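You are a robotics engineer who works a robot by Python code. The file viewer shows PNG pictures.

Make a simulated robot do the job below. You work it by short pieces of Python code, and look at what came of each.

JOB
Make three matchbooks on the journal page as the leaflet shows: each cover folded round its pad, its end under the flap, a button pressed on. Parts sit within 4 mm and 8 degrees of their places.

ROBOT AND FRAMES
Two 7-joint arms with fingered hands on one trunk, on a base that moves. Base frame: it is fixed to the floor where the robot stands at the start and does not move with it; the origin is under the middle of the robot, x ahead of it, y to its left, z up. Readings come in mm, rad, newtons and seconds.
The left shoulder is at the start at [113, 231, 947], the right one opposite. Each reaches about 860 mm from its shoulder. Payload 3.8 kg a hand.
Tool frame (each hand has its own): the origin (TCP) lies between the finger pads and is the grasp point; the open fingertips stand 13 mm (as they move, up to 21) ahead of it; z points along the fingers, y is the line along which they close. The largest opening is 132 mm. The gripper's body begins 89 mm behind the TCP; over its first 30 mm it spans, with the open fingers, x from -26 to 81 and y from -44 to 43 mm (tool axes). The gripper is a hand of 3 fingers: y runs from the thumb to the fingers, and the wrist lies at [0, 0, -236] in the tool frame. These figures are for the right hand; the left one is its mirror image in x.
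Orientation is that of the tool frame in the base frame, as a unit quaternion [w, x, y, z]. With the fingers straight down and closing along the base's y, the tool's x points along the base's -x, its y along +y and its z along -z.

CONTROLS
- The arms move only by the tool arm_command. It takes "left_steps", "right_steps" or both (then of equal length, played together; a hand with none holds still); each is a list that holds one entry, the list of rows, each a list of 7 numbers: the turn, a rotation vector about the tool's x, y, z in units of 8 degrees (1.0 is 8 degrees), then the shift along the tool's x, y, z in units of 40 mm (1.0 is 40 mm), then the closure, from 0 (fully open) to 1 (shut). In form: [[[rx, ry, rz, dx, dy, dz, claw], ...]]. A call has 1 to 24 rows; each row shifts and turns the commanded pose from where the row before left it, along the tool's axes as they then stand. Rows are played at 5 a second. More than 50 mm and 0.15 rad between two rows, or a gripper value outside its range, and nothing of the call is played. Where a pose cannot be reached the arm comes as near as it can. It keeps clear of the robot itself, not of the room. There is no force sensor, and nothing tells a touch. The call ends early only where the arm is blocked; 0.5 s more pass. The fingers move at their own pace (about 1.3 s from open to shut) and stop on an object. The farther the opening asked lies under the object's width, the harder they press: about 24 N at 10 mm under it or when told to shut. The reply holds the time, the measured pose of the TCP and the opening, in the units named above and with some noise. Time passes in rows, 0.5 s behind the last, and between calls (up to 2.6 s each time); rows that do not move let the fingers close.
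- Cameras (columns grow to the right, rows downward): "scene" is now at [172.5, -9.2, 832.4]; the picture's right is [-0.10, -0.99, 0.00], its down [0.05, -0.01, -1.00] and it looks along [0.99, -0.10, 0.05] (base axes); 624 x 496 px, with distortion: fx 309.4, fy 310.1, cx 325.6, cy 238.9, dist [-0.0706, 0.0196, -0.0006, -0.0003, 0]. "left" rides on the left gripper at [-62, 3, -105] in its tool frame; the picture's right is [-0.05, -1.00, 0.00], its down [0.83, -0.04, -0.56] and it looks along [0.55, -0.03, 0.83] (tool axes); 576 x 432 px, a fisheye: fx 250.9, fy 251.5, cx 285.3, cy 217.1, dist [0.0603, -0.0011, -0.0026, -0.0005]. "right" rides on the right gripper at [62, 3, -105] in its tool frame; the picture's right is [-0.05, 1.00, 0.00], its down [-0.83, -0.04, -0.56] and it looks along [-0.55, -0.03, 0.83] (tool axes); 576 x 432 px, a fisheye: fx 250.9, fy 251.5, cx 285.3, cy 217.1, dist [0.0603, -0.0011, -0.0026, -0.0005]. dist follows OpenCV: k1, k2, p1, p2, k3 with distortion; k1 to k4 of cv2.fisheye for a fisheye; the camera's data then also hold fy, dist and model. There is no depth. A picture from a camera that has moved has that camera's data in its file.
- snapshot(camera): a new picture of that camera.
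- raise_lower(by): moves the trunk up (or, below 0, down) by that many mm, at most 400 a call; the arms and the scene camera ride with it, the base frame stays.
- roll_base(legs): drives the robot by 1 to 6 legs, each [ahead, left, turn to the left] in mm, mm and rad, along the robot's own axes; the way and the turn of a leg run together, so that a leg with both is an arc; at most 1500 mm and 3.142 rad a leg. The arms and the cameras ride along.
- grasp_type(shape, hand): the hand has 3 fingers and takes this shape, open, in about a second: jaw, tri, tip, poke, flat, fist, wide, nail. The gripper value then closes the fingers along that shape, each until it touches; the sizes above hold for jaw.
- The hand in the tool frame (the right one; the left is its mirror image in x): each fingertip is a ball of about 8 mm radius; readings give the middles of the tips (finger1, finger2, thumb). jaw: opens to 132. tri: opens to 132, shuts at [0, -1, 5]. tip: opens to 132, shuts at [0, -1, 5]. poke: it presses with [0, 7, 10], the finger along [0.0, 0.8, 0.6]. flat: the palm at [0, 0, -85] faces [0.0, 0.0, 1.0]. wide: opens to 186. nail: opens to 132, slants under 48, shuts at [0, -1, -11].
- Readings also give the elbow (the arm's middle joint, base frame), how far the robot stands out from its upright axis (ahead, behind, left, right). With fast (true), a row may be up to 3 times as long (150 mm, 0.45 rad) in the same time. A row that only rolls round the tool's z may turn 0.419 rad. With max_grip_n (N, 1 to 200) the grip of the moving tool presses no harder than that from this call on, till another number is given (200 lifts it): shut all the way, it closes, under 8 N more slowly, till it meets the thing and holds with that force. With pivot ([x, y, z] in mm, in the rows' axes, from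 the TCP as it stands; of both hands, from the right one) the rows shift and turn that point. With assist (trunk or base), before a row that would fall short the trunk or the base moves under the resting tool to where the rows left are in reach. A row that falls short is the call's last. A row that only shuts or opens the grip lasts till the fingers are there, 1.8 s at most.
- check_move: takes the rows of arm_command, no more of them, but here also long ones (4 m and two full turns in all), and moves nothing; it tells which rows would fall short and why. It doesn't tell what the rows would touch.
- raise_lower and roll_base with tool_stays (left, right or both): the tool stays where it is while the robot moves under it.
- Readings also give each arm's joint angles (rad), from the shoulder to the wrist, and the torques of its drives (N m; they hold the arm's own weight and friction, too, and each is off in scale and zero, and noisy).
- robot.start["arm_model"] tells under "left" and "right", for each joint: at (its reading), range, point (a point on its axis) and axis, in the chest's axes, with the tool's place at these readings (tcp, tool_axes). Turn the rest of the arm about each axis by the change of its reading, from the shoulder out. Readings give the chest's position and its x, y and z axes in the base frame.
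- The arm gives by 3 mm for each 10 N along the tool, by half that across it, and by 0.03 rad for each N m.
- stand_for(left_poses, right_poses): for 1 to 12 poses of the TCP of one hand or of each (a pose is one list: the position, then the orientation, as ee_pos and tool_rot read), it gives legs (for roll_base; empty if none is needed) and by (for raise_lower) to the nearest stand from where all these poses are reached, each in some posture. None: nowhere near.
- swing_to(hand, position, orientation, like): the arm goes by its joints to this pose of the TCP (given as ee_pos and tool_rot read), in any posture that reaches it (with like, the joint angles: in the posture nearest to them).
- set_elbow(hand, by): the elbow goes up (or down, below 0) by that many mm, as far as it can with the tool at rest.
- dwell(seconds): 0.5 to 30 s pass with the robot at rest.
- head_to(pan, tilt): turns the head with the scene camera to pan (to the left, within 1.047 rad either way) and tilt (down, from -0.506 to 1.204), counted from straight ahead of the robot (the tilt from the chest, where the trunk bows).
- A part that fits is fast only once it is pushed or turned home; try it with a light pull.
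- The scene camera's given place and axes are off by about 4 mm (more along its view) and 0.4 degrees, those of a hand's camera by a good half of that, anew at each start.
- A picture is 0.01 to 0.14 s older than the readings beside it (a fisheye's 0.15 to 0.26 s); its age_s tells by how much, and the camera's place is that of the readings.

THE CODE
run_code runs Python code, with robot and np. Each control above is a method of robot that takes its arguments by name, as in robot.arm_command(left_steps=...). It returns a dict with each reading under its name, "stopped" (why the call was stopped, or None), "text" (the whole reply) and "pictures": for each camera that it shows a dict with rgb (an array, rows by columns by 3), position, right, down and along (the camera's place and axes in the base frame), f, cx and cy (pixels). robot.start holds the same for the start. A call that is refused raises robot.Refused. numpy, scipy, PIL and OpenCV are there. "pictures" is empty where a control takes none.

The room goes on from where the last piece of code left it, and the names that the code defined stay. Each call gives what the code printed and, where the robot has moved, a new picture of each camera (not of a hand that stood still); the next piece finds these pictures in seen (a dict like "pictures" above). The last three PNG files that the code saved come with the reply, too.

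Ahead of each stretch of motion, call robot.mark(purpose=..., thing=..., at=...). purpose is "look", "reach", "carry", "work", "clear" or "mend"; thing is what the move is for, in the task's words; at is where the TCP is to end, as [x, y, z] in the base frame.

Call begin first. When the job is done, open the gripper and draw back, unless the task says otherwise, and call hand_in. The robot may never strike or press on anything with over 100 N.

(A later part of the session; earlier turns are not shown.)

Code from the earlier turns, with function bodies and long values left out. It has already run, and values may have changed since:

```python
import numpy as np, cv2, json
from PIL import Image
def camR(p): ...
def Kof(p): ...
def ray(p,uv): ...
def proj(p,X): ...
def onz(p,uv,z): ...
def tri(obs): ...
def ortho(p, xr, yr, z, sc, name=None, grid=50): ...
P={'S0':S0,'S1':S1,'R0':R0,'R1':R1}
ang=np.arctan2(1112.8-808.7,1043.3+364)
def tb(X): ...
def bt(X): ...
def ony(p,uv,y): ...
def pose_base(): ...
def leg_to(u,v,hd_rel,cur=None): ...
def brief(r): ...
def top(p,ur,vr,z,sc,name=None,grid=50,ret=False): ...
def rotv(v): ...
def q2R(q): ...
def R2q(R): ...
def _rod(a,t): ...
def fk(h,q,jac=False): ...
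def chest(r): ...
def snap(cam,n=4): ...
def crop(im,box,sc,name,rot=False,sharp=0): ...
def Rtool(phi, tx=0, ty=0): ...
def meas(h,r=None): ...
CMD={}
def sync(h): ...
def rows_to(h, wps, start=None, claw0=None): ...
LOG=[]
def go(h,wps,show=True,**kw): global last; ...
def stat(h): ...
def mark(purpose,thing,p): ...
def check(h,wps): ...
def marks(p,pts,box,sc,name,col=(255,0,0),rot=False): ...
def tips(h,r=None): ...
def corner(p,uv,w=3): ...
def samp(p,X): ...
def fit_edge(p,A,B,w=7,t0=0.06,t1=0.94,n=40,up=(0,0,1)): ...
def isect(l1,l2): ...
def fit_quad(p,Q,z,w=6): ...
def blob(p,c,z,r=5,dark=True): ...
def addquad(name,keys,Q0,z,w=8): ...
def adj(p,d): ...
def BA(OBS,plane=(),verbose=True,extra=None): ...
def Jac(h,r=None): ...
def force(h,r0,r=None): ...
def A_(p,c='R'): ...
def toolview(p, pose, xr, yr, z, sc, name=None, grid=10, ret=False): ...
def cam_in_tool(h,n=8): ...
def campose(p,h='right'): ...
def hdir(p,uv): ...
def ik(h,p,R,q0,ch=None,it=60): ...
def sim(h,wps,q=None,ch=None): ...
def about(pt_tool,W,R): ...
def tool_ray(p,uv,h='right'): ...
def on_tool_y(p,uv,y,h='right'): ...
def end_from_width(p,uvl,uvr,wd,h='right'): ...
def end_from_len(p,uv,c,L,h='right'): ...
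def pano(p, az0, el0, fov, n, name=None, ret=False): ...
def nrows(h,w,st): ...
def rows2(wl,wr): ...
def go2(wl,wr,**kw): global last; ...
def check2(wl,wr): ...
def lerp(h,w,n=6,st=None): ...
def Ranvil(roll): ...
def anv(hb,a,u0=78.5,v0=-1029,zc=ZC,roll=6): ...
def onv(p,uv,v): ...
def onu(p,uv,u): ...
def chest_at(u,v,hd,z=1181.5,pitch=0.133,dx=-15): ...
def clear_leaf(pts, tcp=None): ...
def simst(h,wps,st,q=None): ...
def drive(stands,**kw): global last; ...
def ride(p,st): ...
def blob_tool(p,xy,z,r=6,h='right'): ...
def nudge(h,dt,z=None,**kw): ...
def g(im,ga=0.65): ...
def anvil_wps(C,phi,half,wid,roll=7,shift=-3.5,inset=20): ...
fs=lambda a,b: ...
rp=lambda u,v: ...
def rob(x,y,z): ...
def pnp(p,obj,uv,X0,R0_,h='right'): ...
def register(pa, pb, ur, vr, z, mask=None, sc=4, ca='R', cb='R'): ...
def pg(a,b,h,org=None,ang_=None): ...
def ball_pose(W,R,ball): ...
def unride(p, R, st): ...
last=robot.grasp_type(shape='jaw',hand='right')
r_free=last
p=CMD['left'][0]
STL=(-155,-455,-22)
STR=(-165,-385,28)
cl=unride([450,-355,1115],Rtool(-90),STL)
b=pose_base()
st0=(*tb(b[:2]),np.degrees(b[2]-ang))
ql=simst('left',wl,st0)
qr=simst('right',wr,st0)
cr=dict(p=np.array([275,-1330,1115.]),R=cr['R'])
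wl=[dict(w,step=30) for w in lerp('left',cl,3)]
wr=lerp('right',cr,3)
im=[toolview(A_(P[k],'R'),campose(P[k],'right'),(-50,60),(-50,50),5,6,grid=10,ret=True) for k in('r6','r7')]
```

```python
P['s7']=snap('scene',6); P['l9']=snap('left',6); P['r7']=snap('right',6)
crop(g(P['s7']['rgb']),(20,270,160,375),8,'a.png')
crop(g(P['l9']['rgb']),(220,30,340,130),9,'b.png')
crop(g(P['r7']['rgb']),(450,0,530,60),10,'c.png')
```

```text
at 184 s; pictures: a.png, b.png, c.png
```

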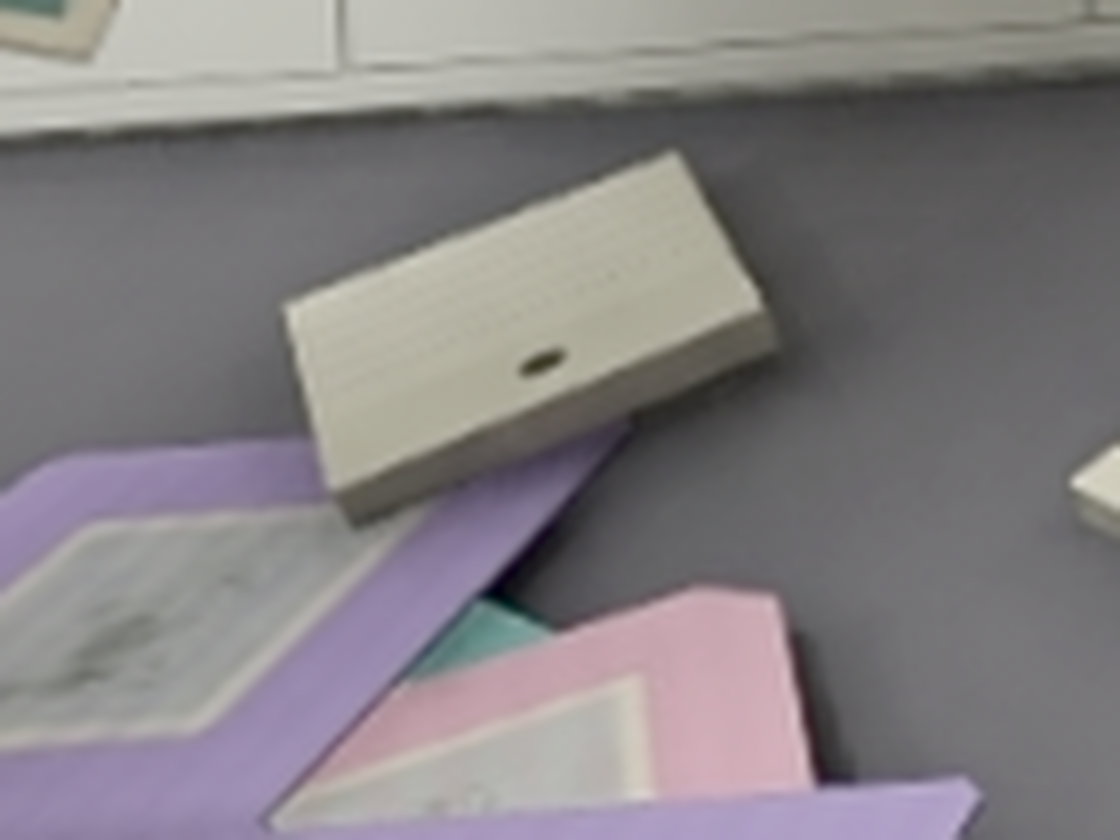

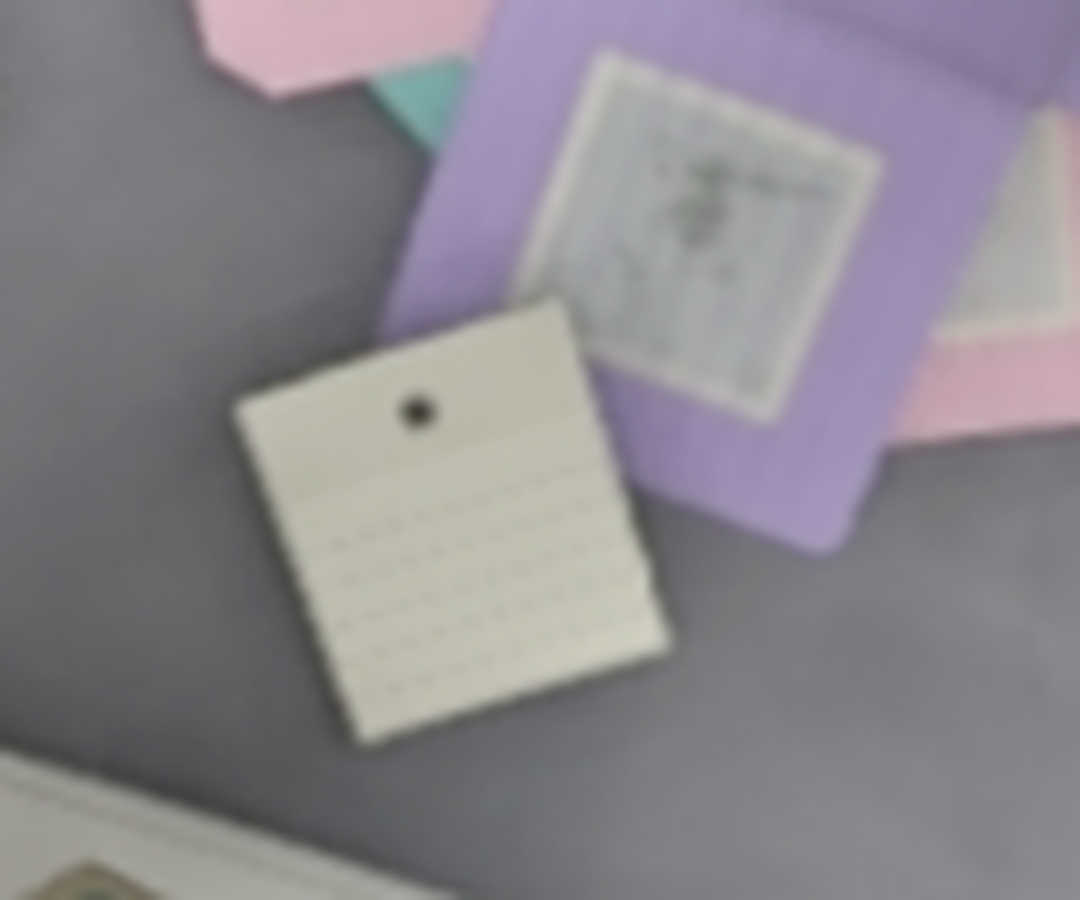

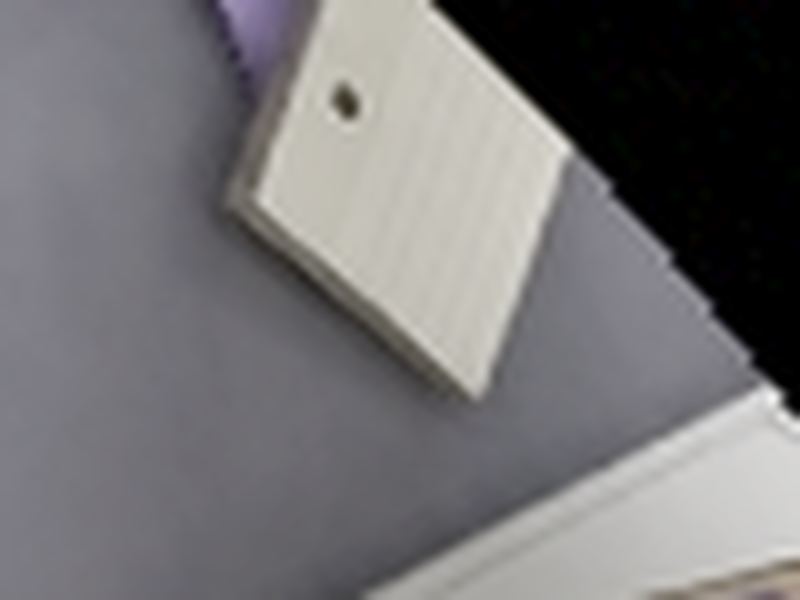

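```python
def uvc(xy,box,sc): return np.array(xy,float)/sc+box[:2]-0.5
S_=A_(P['s7'],'S'); L_=A_(P['l9'],'L'); R_c=A_(P['r7'],'R')
bs=np.array([20,270]); bl=np.array([220,30]); br=np.array([450,0])
obs={'FL':[(S_,uvc((334,494),bs,8)),(L_,uvc((560,294),bl,9))],
'FR':[(S_,uvc((762,306),bs,8)),(L_,uvc((234,404),bl,9)),(R_c,uvc((254,200),br,10))],
'BR':[(S_,uvc((676,148),bs,8)),(L_,uvc((360,748),bl,9)),(R_c,uvc((481,403),br,10))],
'BL':[(S_,uvc((283,308),bs,8)),(L_,uvc((675,650),bl,9))],
'H':[(S_,uvc((543,362),bs,8)),(L_,uvc((418,411),bl,9)),(R_c,uvc((346,102),br,10))]}
Q={}
for k,o in obs.items():
    X,res=tri(o); Q[k]=tb(X); print(k,Q[k].round(1),res)
print(np.linalg.norm(Q['FL']-Q['FR']),np.linalg.norm(Q['BL']-Q['BR']),np.linalg.norm(Q['FL']-Q['BL']),np.linalg.norm(Q['FR']-Q['BR']))
X,res=tri([(S_,uvc((630,427),bs,8)),(L_,uvc((381,335),bl,9))]); print('card corner',tb(X),res)
X,res=tri([(S_,uvc((70,457),bs,8)),(L_,uvc((830,553),bl,9))]); print('card corner2',tb(X),res)
print('side bottom', tb(onz(S_,uvc((355,528),bs,8),815)), np.linalg.norm(np.array([355-334,528-494]))/8/309*np.linalg.norm(bt(Q['FL'])-S_['position']))
top(L_,(20,420),(-1120,-740),812,2.2,'a.png',grid=20)
```

```text
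FL [ 279.8 -921.   810.1] [array([-0.1,  0.1]), array([-0.1,  0. ])]
FR [ 314.2 -967.3  811.4] [array([-0., -0.]), array([ 0.2, -0.3]), array([0.1, 0.3])]
BR [ 366.8 -928.2  806.1] [array([0.4, 0. ]), array([ 0.2, -0.2]), array([0.2, 0.1])]
BL [ 332.  -880.7  804.5] [array([ 0.2, -0.1]), array([ 0.1, -0. ])]
H [ 306.2 -937.1  810.1] [array([-0.1, -0. ]), array([ 0.1, -0.1]), array([-0. ,  0.2])]
57.771485507359955 58.95678747943043 66.16199279141036 65.71483807463734
card corner [ 297.6   -949.414  801.87 ] [array([-1.8,  1. ]), array([-1.2,  0.5])]
card corner2 [ 306.622 -860.603  798.043] [array([-0.3,  0.1]), array([-0.1,  0.1])]
side bottom [ 267.077 -933.298  815.   ] 7.6060197611260385
at 184 s; pictures: a.png
```

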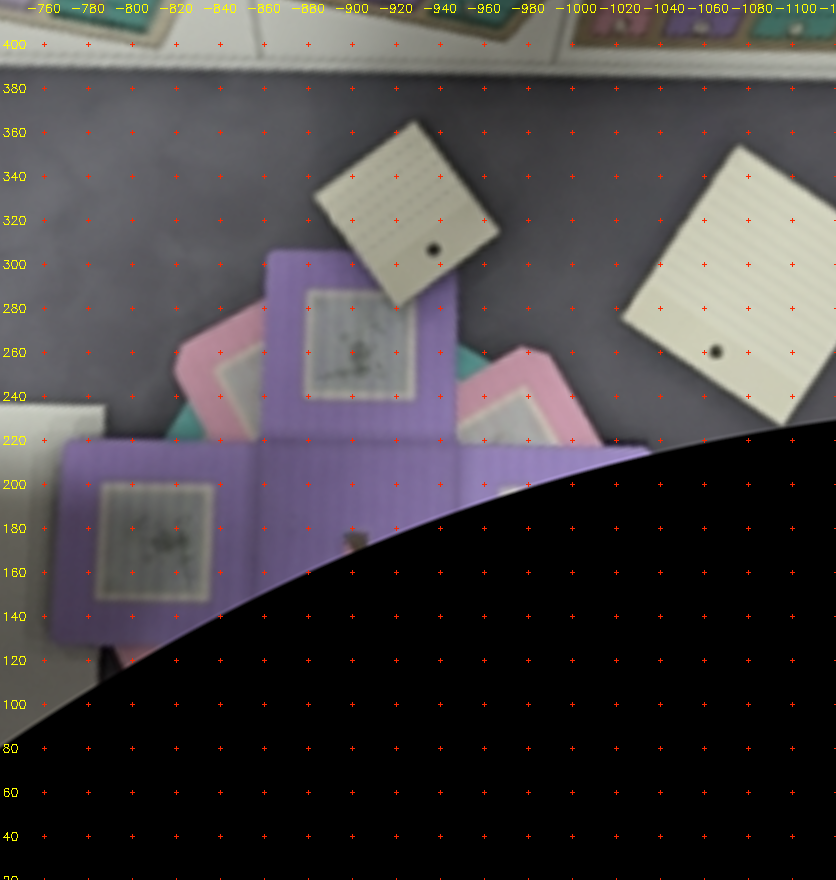

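```python
crop(g(P['s7']['rgb']),(365,0,540,50),7,'a.png')
marks(S_,tips('right'),(365,0,540,50),7,'b.png')
print(tips('right'), tb(S_['position']))
for r in LOG[-9:]:
    print(r['time'],r.get('left_opening'),r.get('left_fingertips'),r.get('right_opening'),r.get('right_fingertips'))
```

```text
[[  286.009 -1292.096  1111.266]
 [  305.413 -1306.092  1110.944]
 [  249.113 -1371.203  1112.017]] [   -7.966 -1192.328  1064.917]
173.0 70.2 [[-11.9, 44.0, 5.5], [12.7, 43.0, 5.2], [-0.1, -44.2, 3.8]] 93.9 [[11.8, 54.7, 4.9], [-11.4, 57.0, 4.8], [0.0, -55.6, 4.1]]
173.5 69.8 [[-11.9, 44.0, 5.5], [12.7, 43.0, 5.2], [-0.1, -44.2, 3.8]] 93.9 [[11.8, 54.7, 4.9], [-11.4, 57.0, 4.8], [0.0, -55.6, 4.1]]
174.9 52.7 [[-12.0, 35.0, 5.7], [11.9, 34.9, 5.0], [0.1, -34.9, 4.3]] 69.4 [[11.7, 39.9, 4.8], [-11.8, 39.6, 5.0], [-0.7, -46.5, 3.7]]
176.4 45.0 [[-11.8, 29.6, 4.6], [12.2, 30.3, 5.0], [0.2, -31.3, 4.0]] 68.4 [[11.7, 39.9, 4.8], [-12.2, 38.8, 5.1], [-0.7, -46.5, 3.7]]
177.6 69.2 [[-12.4, 43.0, 4.8], [12.0, 42.5, 4.1], [0.2, -43.9, 3.9]] 68.4 [[11.7, 39.9, 4.8], [-12.2, 38.8, 5.1], [-0.7, -46.5, 3.7]]
178.4 68.8 [[-12.9, 41.3, 4.8], [12.4, 40.8, 4.3], [0.2, -43.9, 3.9]] 68.4 [[11.7, 39.9, 4.8], [-12.2, 38.8, 5.1], [-0.7, -46.5, 3.7]]
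179.7 52.8 [[-11.4, 36.9, 5.1], [11.8, 34.8, 4.9], [0.6, -33.5, 4.0]] 68.4 [[11.7, 39.9, 4.8], [-12.2, 38.8, 5.1], [-0.7, -46.5, 3.7]]
180.8 52.7 [[-11.0, 34.6, 5.5], [12.6, 34.9, 5.1], [-0.3, -34.3, 4.1]] 68.4 [[11.7, 39.9, 4.8], [-12.2, 38.8, 5.1], [-0.7, -46.5, 3.7]]
183.7 45.1 [[-11.7, 30.2, 5.2], [12.2, 30.2, 4.5], [-0.1, -31.6, 4.6]] 68.4 [[11.7, 39.9, 4.8], [-12.2, 38.8, 5.1], [-0.7, -46.5, 3.7]]
at 184 s; pictures: a.png, b.png
```

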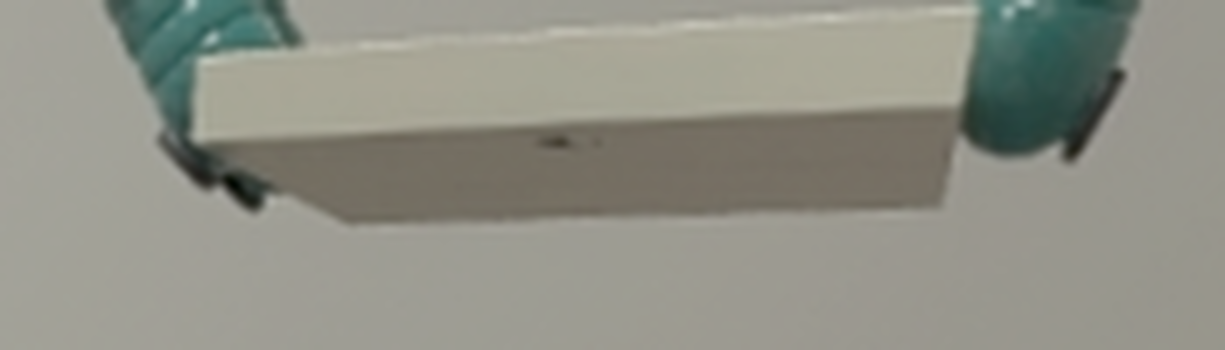

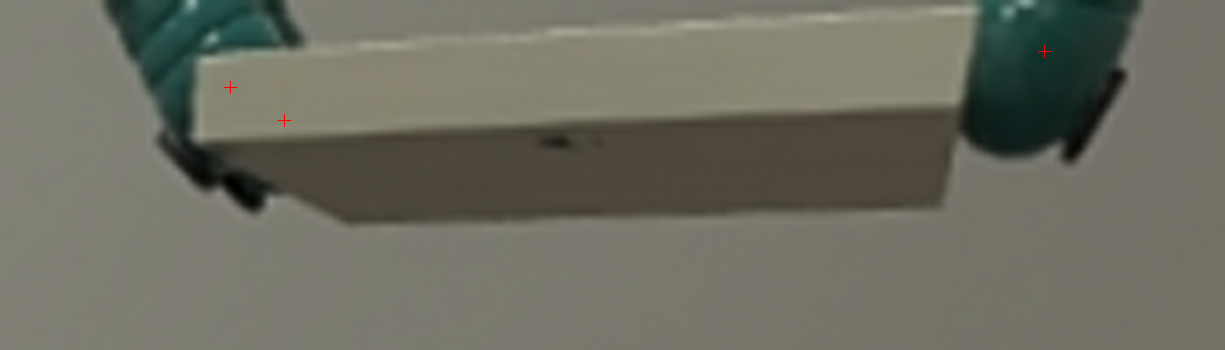

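```python
ims=[g(P[k]['rgb'])[130:300,100:476] for k in('N50','N62','N78')]
Image.fromarray(cv2.resize(np.vstack(ims),None,fx=2.4,fy=2.4,interpolation=cv2.INTER_CUBIC)).save('a.png')
crop(g(P['S6']['rgb']),(330,250,560,450),5,'b.png')
crop(g(P['s6']['rgb']),(50,270,170,330),10,'c.png')
for k in('S5','S6','S7','S8','S10'): print(k)
seen_shapes={}
for r in LOG:
    for h in('left','right'):
        if h+'_opening' in r: seen_shapes.setdefault((r[h+'_shape'],int(round(r[h+'_opening']/4)*4)),r[h+'_fingertips'])
for k in sorted(seen_shapes): print(k,seen_shapes[k])
```

```text
S5
S6
S7
S8
S10
('jaw', 0) [[11.9, 6.6, 4.7], [-12.4, 4.5, 4.9], [-0.2, -5.5, 3.3]]
('jaw', 36) [[12.2, 25.3, 5.2], [-12.1, 24.9, 5.5], [0.3, -28.7, 4.3]]
('jaw', 44) [[-11.8, 29.6, 4.6], [12.2, 30.3, 5.0], [0.2, -31.3, 4.0]]
('jaw', 52) [[-11.8, 34.7, 5.0], [11.9, 34.7, 4.6], [0.7, -33.6, 4.3]]
('jaw', 68) [[-11.9, 44.0, 5.5], [12.7, 43.0, 5.2], [-0.1, -44.2, 3.8]]
('jaw', 72) [[-12.5, 44.1, 5.0], [11.8, 44.7, 6.0], [0.0, -46.5, 4.5]]
('jaw', 76) [[-11.9, 44.0, 5.5], [11.8, 43.9, 5.2], [0.2, -45.8, 3.7]]
('jaw', 84) [[-12.1, 41.9, 6.9], [12.0, 46.0, 8.2], [-0.5, -39.3, 6.0]]
('jaw', 88) [[-12.2, 53.4, 5.5], [11.8, 51.4, 4.9], [0.6, -52.8, 3.8]]
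('jaw', 92) [[11.8, 52.2, 6.5], [-12.1, 52.0, 6.1], [0.0, -53.0, 5.1]]
('jaw', 104) [[-12.5, 58.6, 5.8], [11.9, 58.8, 5.9], [0.2, -60.9, 4.0]]
('jaw', 120) [[-12.0, 66.9, 4.7], [12.0, 67.2, 5.0], [0.0, -68.0, 3.8]]
('jaw', 132) [[-12.4, 73.8, 5.1], [12.2, 73.8, 4.6], [-0.3, -75.0, 4.5]]
('nail', 36) [[12.6, 26.7, -10.8], [-12.6, 26.8, -10.9], [-0.2, -29.5, -9.7]]
('nail', 48) [[12.3, 33.5, -9.2], [-12.6, 33.1, -9.0], [-0.3, -33.8, -10.4]]
('nail', 52) [[12.5, 34.4, -6.9], [-12.2, 33.3, -7.4], [-0.1, -35.4, -9.3]]
('nail', 56) [[12.8, 29.0, -3.9], [-13.3, 28.4, -5.2], [-1.0, -29.6, -5.2]]
('nail', 60) [[12.0, 38.7, -0.9], [-11.6, 39.4, -1.5], [0.2, -39.9, -3.3]]
('nail', 64) [[11.8, 40.8, 0.9], [-11.6, 40.2, 1.4], [-0.2, -42.2, -0.2]]
('nail', 68) [[11.6, 41.3, 1.8], [-11.2, 41.0, 1.9], [-0.2, -42.2, -0.2]]
('nail', 72) [[12.1, 44.0, 4.4], [-11.3, 45.3, 5.3], [-0.2, -43.0, 3.6]]
('nail', 76) [[12.3, 47.1, 4.3], [-11.9, 46.7, 5.0], [-0.1, -47.7, 4.5]]
('nail', 80) [[12.9, 49.4, 4.5], [-11.7, 48.9, 4.5], [-0.1, -50.3, 4.3]]
('nail', 84) [[11.7, 51.4, 5.7], [-12.1, 50.3, 5.2], [0.2, -53.4, 3.8]]
('nail', 96) [[11.3, 56.6, 5.4], [-11.4, 56.3, 5.2], [-0.6, -57.3, 4.9]]
('nail', 132) [[12.3, 73.8, 5.3], [-11.5, 73.4, 5.2], [0.7, -75.2, 5.5]]
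at 184 s; pictures: a.png, b.png, c.png
```

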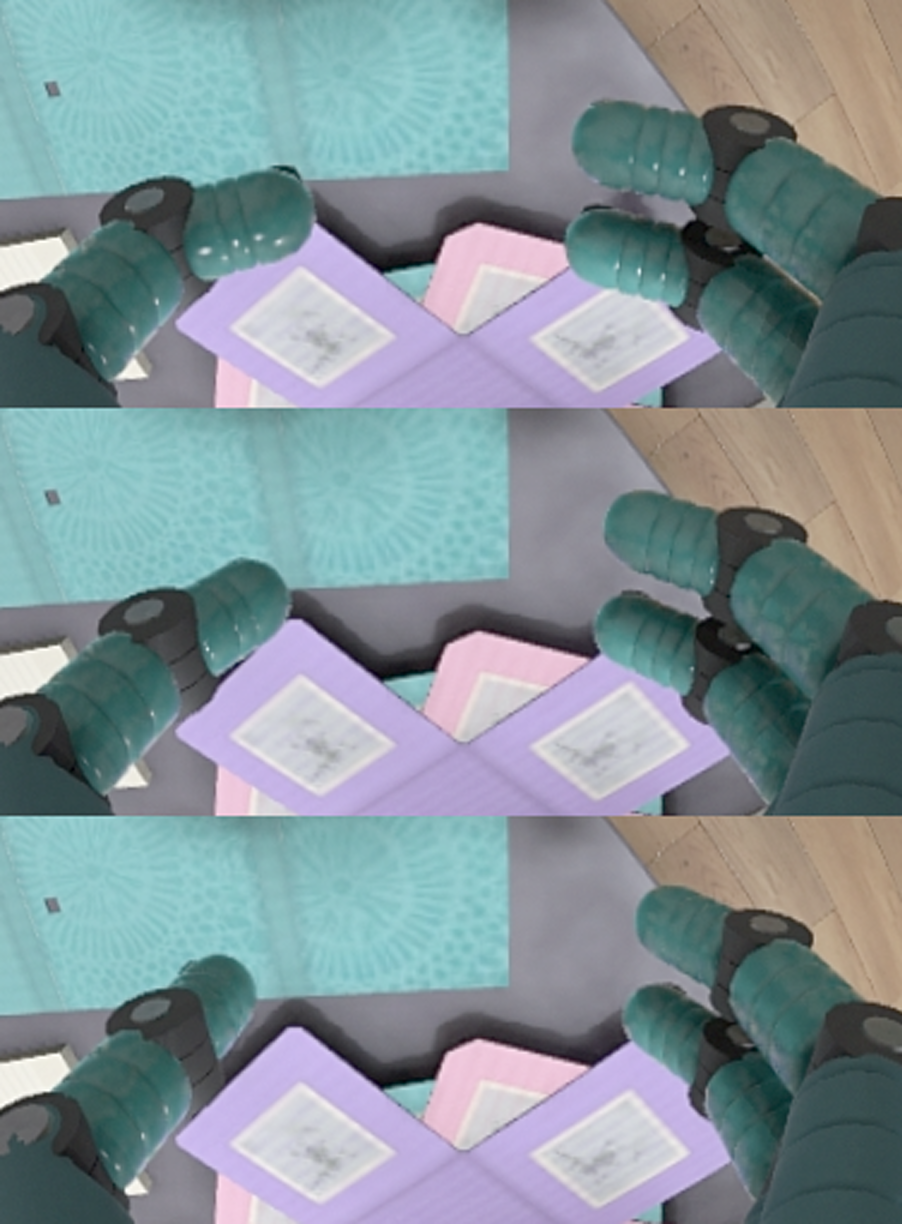

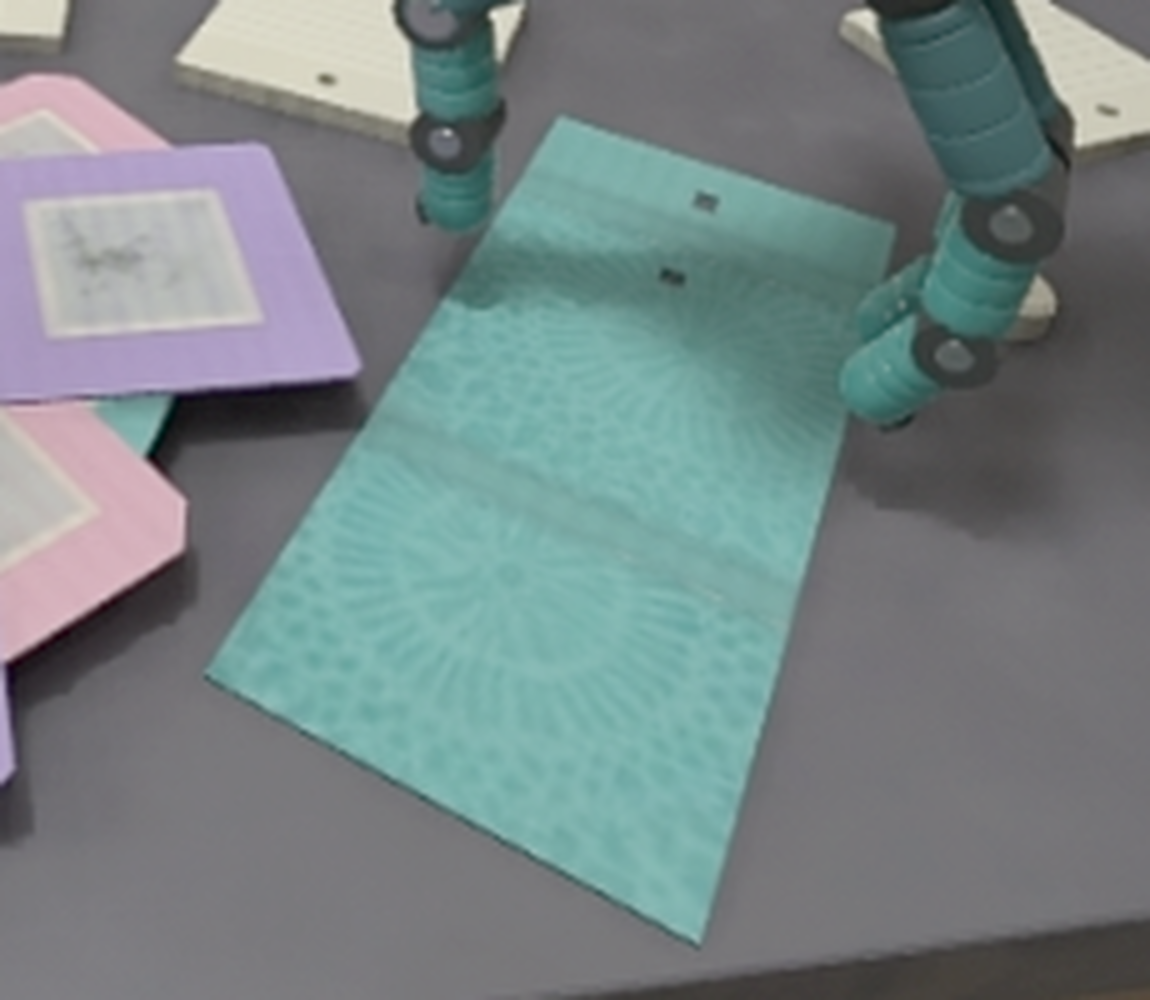

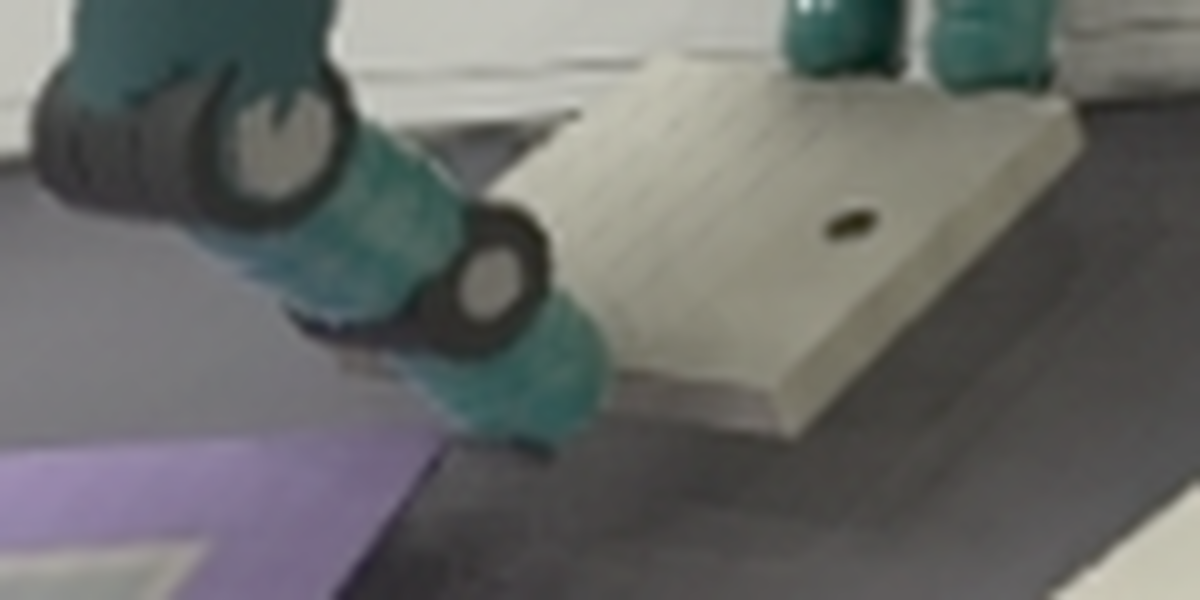

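```python
def quad_tool(p,h,Qt,z):
    pose=campose(p,h); pc=A_(p,h[0].upper())
    # edges in the tool plane z
    Qt=np.array(Qt,float)
    def edge(A,B,w):
        d=(B-A)/np.linalg.norm(B-A); n=np.array([-d[1],d[0]]); pts=[]
        for t in np.linspace(0.08,0.92,30):
            c=A+(B-A)*t; s=np.arange(-w,w+.01,0.1); X=np.c_[c+s[:,None]*n,np.full(len(s),z)]
            I=samp(pc,pose[0]+X@pose[1].T).astype(float)
            gr=np.linalg.norm(np.gradient(cv2.GaussianBlur(I[None],(0,0),2)[0],axis=0),axis=1)
            k=gr.argmax(); m=(gr>0.5*gr[k])&(np.abs(s-s[k])<1.2); pts.append(c+n*(s[m]*gr[m]).sum()/gr[m].sum())
        pts=np.array(pts); keep=np.ones(len(pts),bool)
        for it in range(6):
            c=pts[keep].mean(0); dd=np.linalg.svd(pts[keep]-c)[2][0]; r=np.abs((pts-c)@np.array([-dd[1],dd[0]])); keep=r<=max(0.12,np.percentile(r,55))
        return c,dd
    for w in(2.5,1.5):
        L=[edge(Qt[i],Qt[(i+1)%4],w) for i in range(4)]; N=[]
        for i in range(4):
            (c1,d1),(c2,d2)=L[i-1],L[i]; t=np.linalg.solve(np.c_[d1,-d2],c2-c1); N.append(c1+d1*t[0])
        Qt=np.array(N)
    return Qt
def rep(k,h,Q0,z=5):
    Qt=quad_tool(P[k],h,Q0,z); s=[np.linalg.norm(Qt[i]-Qt[(i+1)%4]) for i in range(4)]
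    print(k,'tcp z',campose(P[k],h)[0][2].round(1),np.round(Qt,1).tolist(),np.round(s,2)); return Qt
rep('l4','left',[(-25,-30),(-25,26),(37,26),(37,-30)])
rep('l6','left',[(-27.5,-30.5),(-27.5,24.8),(33.5,24.8),(33.5,-30.5)])
rep('l7','left',[(-27,-29),(-27,26.3),(34.5,26.3),(34.5,-29)])
rep('l8','left',[(-27.5,-29.5),(-27.5,25.3),(33.7,25.3),(33.7,-29.5)])
for k in('r5','r6','r7'): rep(k,'right',[(46.5,-40.5),(46,32),(-33.5,31.3),(-32.5,-41.5)])
for r in LOG[-10:]: print(r['time'],list(r['pictures']))
```

```text
l4 tcp z 816.3 [[-25.1, -29.8], [-25.5, 24.9], [35.7, 25.5], [35.8, -29.3]] [54.74 61.17 54.79 60.91]
l6 tcp z 815.3 [[-27.7, -30.6], [-28.0, 24.5], [33.3, 24.8], [33.6, -30.2]] [55.1  61.28 54.93 61.34]
l7 tcp z 813.6 [[-27.2, -28.9], [-27.2, 26.2], [34.2, 25.9], [34.1, -29.2]] [55.05 61.32 55.06 61.32]
l8 tcp z 835.7 [[-27.0, -29.4], [-30.4, 24.8], [33.9, 25.1], [33.1, -29.7]] [54.27 64.33 54.72 60.13]
r5 tcp z 814.5 [[46.5, -40.2], [46.0, 32.4], [-33.0, 31.6], [-32.9, -40.9]] [72.61 79.01 72.53 79.35]
r6 tcp z 861.7 [[46.6, -40.6], [46.0, 31.9], [-33.3, 31.3], [-32.9, -41.4]] [72.52 79.3  72.7  79.47]
r7 tcp z 1116.2 [[47.0, -40.6], [46.5, 31.9], [-33.2, 30.9], [-32.7, -41.2]] [72.52 79.71 72.17 79.68]
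172.0 []
173.0 []
173.5 []
174.9 []
176.4 []
177.6 []
178.4 []
179.7 []
180.8 []
183.7 []
at 184 s; pictures: none, as the robot has not moved
```

```python
def lines_prof(k,h,xr,yr,z=5):
    pose=campose(P[k],h); pc=A_(P[k],h[0].upper())
    xs=np.arange(xr[0],xr[1],0.1); ys=np.arange(yr[0],yr[1],0.5)
    X=np.stack(list(np.meshgrid(xs,ys,indexing='ij'))+[np.full((len(xs),len(ys)),float(z))],-1)
    I=samp(pc,pose[0]+X@pose[1].T).astype(float).mean(-1).mean(1)
    from scipy.ndimage import gaussian_filter1d as gf
    d=gf(I,15)-gf(I,2); out=[]
    from scipy.signal import find_peaks
    for i in find_peaks(d,distance=50,height=0.35*d.max())[0]:
        s=slice(max(0,i-7),i+8); w=np.clip(d[s],0,None); out.append((xs[s]*w).sum()/w.sum())
    return np.array(out)
for k in('r5','r6','r7'):
    print(k,lines_prof(k,'right',(-29,26),(-32,-6)).round(2),lines_prof(k,'right',(-29,26),(-3,23)).round(2),blob_tool(P[k],(35,-4.4),5,6,'right').round(2))
for k in('l6','l7','l8'):
    print(k,lines_prof(k,'left',(-4,30),(-24,-2)).round(2),lines_prof(k,'left',(-4,30),(-2,20)).round(2),blob_tool(P[k],(-16.5,-2),5,6,'left').round(2))
```

```text
r5 [-25.51 -18.47 -11.6   -4.76   2.13   9.03  15.92  22.81] [-25.68 -18.72 -11.82  -4.94   1.93   8.86  15.76  22.63] [35.09 -3.88  5.  ]
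r6 [-25.57 -18.54 -11.66  -4.77   2.13   9.05  15.95  22.84] [-25.83 -18.82 -11.91  -4.98   1.91   8.81  15.74  22.64] [35.12 -4.4   5.  ]
r7 [-25.6  -18.59 -11.69  -4.82   2.11   9.01  15.92  22.81] [-25.87 -18.82 -11.91  -5.02   1.9    8.8   15.7   22.61] [35.15 -4.37  5.  ]
l6 [-0.28  6.33 13.1  19.77 26.32] [-0.37  6.34 12.94 19.59 26.25] [-17.08  -2.95   5.  ]
l7 [ 0.33  6.96 13.68 20.33 27.03] [ 0.38  7.08 13.65 20.34 27.05] [-16.39  -1.27   5.  ]
l8 [-0.13  6.43 13.14 19.76 26.3 ] [ 0.    6.66 13.27 19.97 26.47] [-16.68  -2.14   5.  ]
at 184 s; pictures: none, as the robot has not moved
```

```python
gS=np.array([333.6,-916.4])
mark('mend','small pad',np.r_[gS,813])
go('left',[dict(p=np.r_[gS,860],R=Rtool(-53),c=1-72/132)])
P['l10']=snap('left',5); P['s8']=snap('scene',4)
cp=campose(P['l10'],'left'); 
toolview(A_(P['l10'],'L'),cp,(-70,50),(-70,70),cp[0][2]-810.5,7,'a.png',grid=10)
toolview(A_(P['l10'],'L'),cp,(-70,50),(-70,70),cp[0][2]-802,7,'b.png',grid=10)
print(cp)
```

```text
t 185.7 left tcp [ 334.2 -914.5  860.2] err [0.6 1.9 0.2] roterr [ 0.  0. -0.] open 71.7 tips [[-11.9, 43.7, 5.3], [11.7, 44.0, 5.3], [-0.2, -44.7, 4.0]] 
   q [1.487, 1.089, -1.585, 1.449, 1.682, -1.201, -0.192] tau [14.24, 5.81, 7.0, -1.63, 0.17, -0.07, -0.09] elbow [ 109. -749. 1200.] chest [ -223. -1165.  1181.]
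(array([ 337.917, -918.272,  859.868]), array([[ 0.799,  0.601, -0.003],
       [ 0.601, -0.799,  0.001],
       [-0.002, -0.002, -1.   ]]))
at 186 s; pictures: scene, left, a.png, b.png
```

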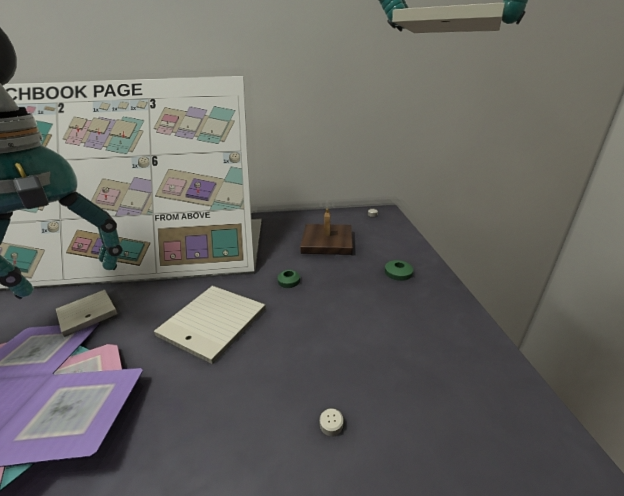

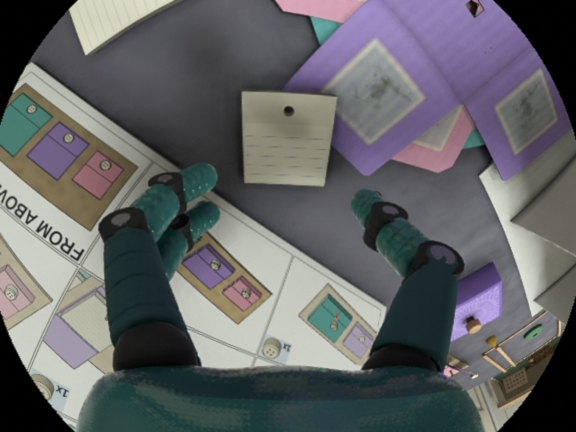

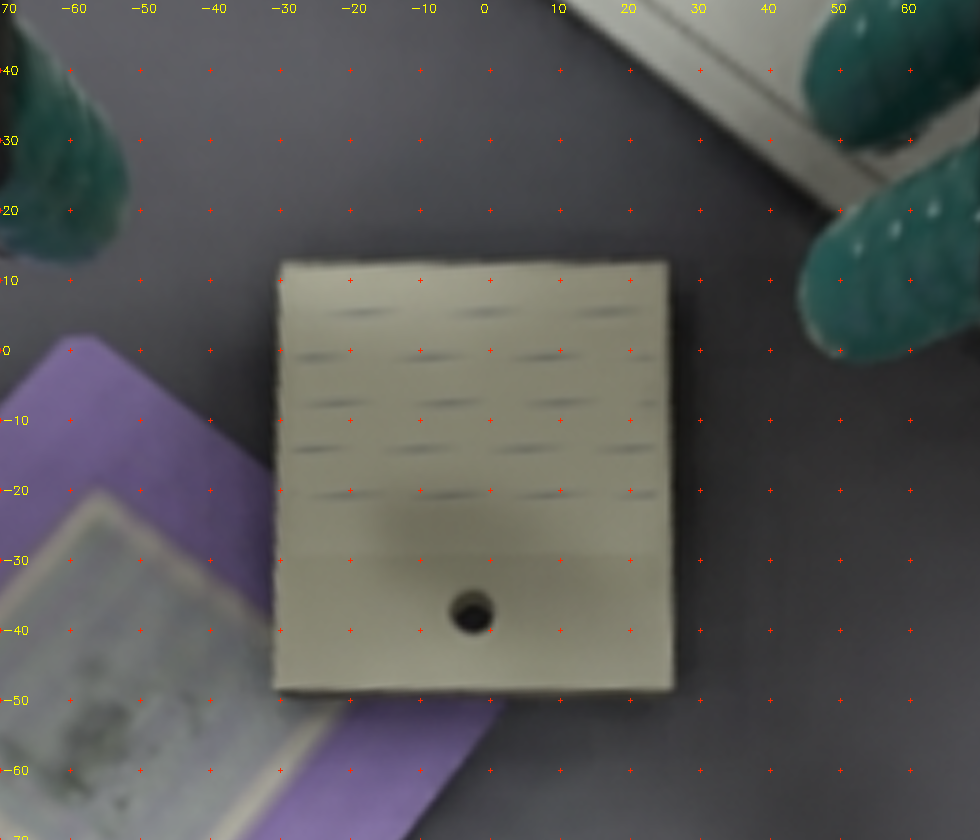

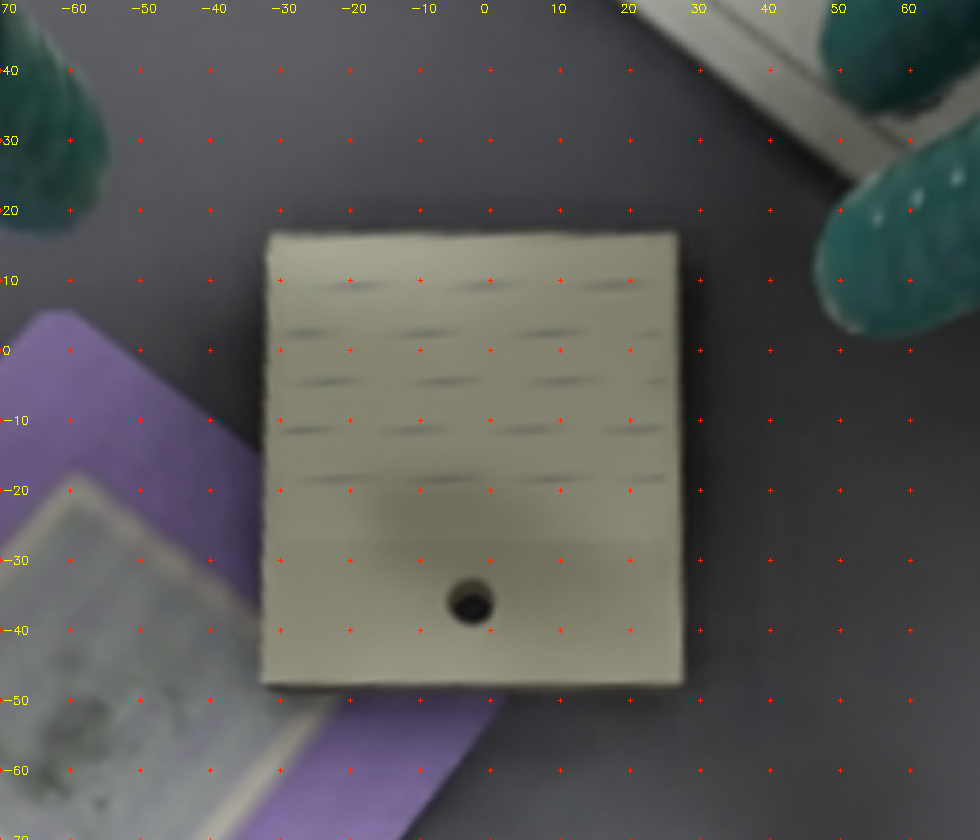

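```python
w=nudge('left',(-5,0),824)
go('left',[dict(w,c=1-67/132,n=2)],show=False); r_free=last
go('left',[dict(p=np.r_[w['p'][:2],812.5],n=2)])
print(force('left',r_free)); print(tips('left'))
P['l11']=snap('left'); P['s9']=snap('scene')
crop(g(P['s9']['rgb']),(0,250,160,370),6,'a.png')
cp=campose(P['l11'],'left'); toolview(A_(P['l11'],'L'),cp,(-60,40),(-70,70),5,7,'b.png',grid=10)
```

```text
t 187.4 left tcp [ 328.5 -917.8  815.6] err [-1.1  1.6  3.1] roterr [ 0.2  0.3 -0. ] open 66.7 tips [[-12.4, 40.5, 5.3], [12.5, 41.5, 4.2], [-0.3, -42.8, 4.6]] 
   q [1.431, 1.031, -1.621, 1.407, 1.649, -1.124, -0.183] tau [12.73, 4.83, 4.77, -0.73, 0.11, 0.28, -0.11] elbow [ 113. -762. 1178.] chest [ -223. -1166.  1180.]
[-0.626  0.59   6.404]
[[ 342.9   -957.574  810.11 ]
 [ 363.396 -943.395  811.155]
 [ 302.451 -883.761  811.228]]
at 187 s; pictures: scene, left, a.png, b.png
```

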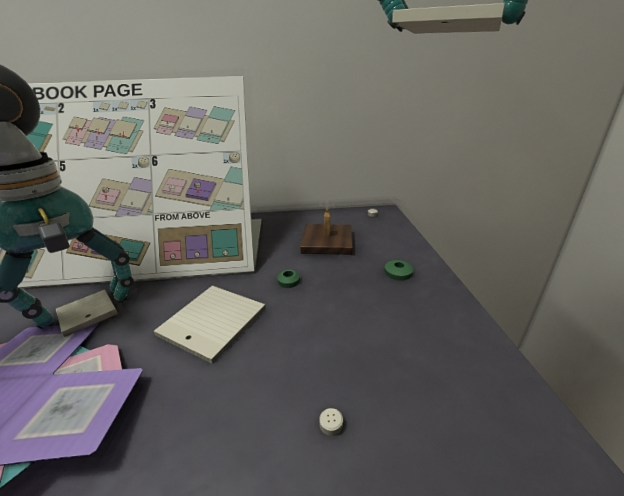

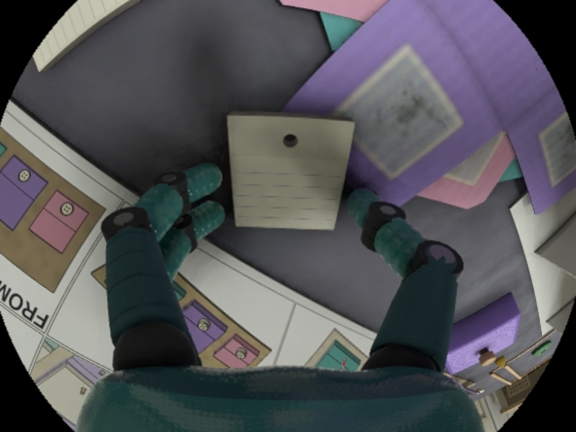

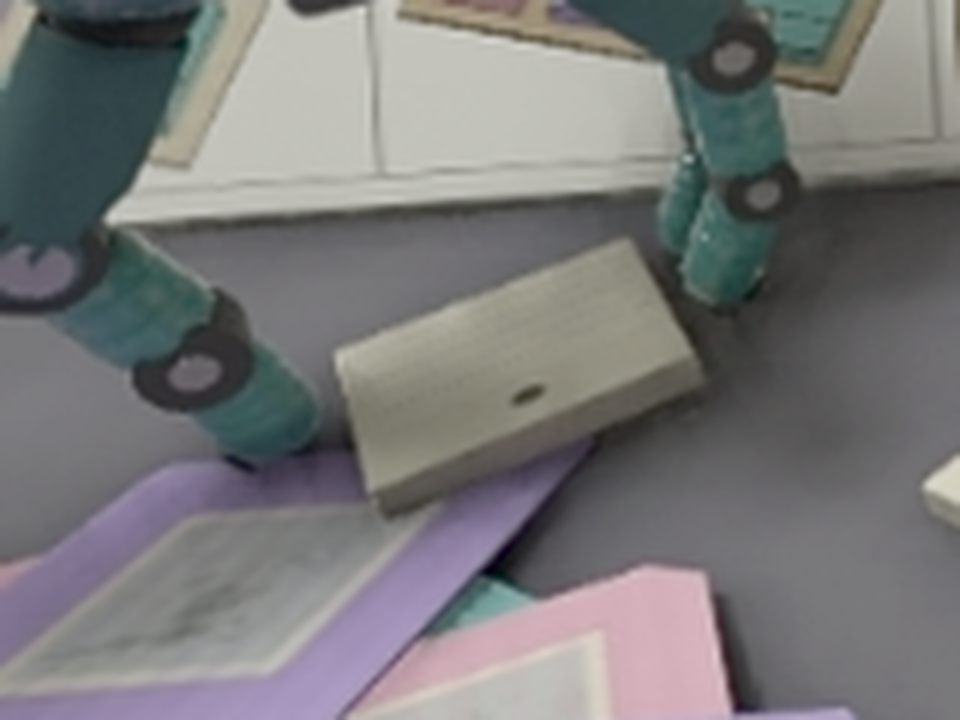

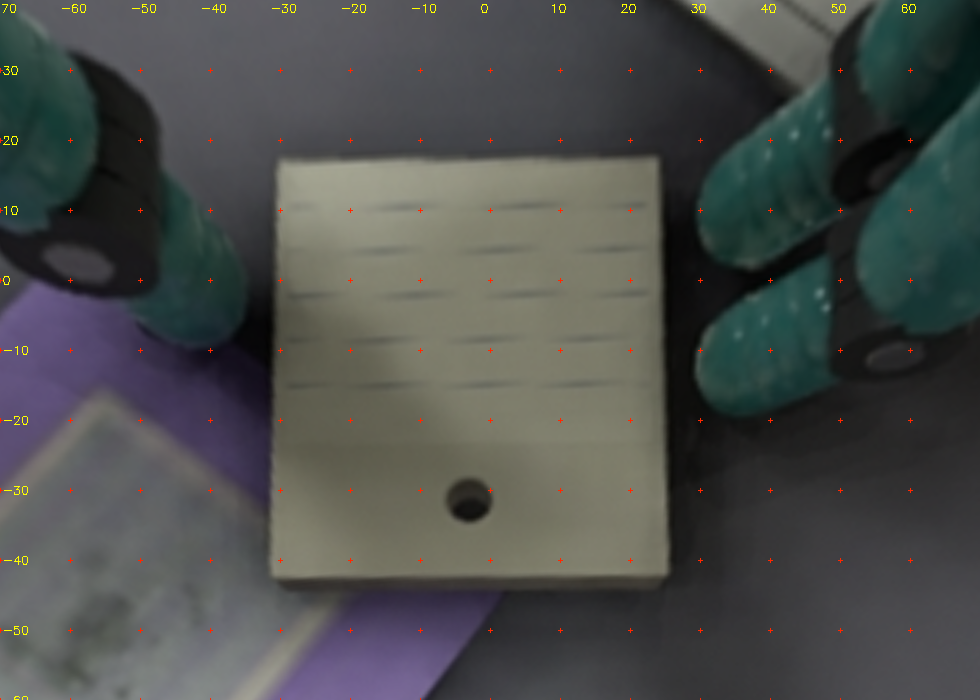

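```python
w=nudge('left',(1,3),813.2)
go('left',[dict(w,c=1-62/132,n=2),dict(p=np.r_[w['p'][:2],812.3],n=1)])
print(force('left',r_free)); print(tips('left'))
P['l12']=snap('left'); P['s10']=snap('scene')
crop(g(P['s10']['rgb']),(0,250,160,370),6,'a.png')
cp=campose(P['l12'],'left'); toolview(A_(P['l12'],'L'),cp,(-60,40),(-70,70),5,7,'b.png',grid=10)
for k in('l11','l12'):
    print(k,lines_prof(k,'left',(-19,14),(-24,-2)).round(2),lines_prof(k,'left',(-19,14),(-2,20)).round(2),blob_tool(P[k],(-31.5,-3),5,6,'left').round(2))
```

```text
t 188.5 left tcp [ 332.2 -921.7  815.5] err [ 0.  -0.5  3.2] roterr [ 0.1  0.  -0.1] open 61.9 tips [[-11.4, 39.0, 5.5], [12.3, 40.0, 5.9], [-0.3, -40.0, 3.6]] 
   q [1.431, 1.025, -1.618, 1.395, 1.651, -1.124, -0.188] tau [12.31, 5.79, 4.89, -0.59, 0.17, 0.0, -0.05] elbow [ 117. -763. 1178.] chest [ -223. -1166.  1180.]
[ 0.456 -0.046  5.032]
[[ 346.553 -959.675  809.92 ]
 [ 366.096 -946.23   809.538]
 [ 307.947 -889.866  811.972]]
l11 [-15.02  -8.52  -2.12   4.13  10.46] [-14.81  -8.28  -1.99   4.4   10.65] [-31.44  -3.04   5.  ]
l12 [-15.79  -9.23  -2.7    3.72  10.13] [-15.8   -9.27  -2.73   3.67  10.16] [-32.53  -3.57   5.  ]
at 188 s; pictures: scene, left, a.png, b.png
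```

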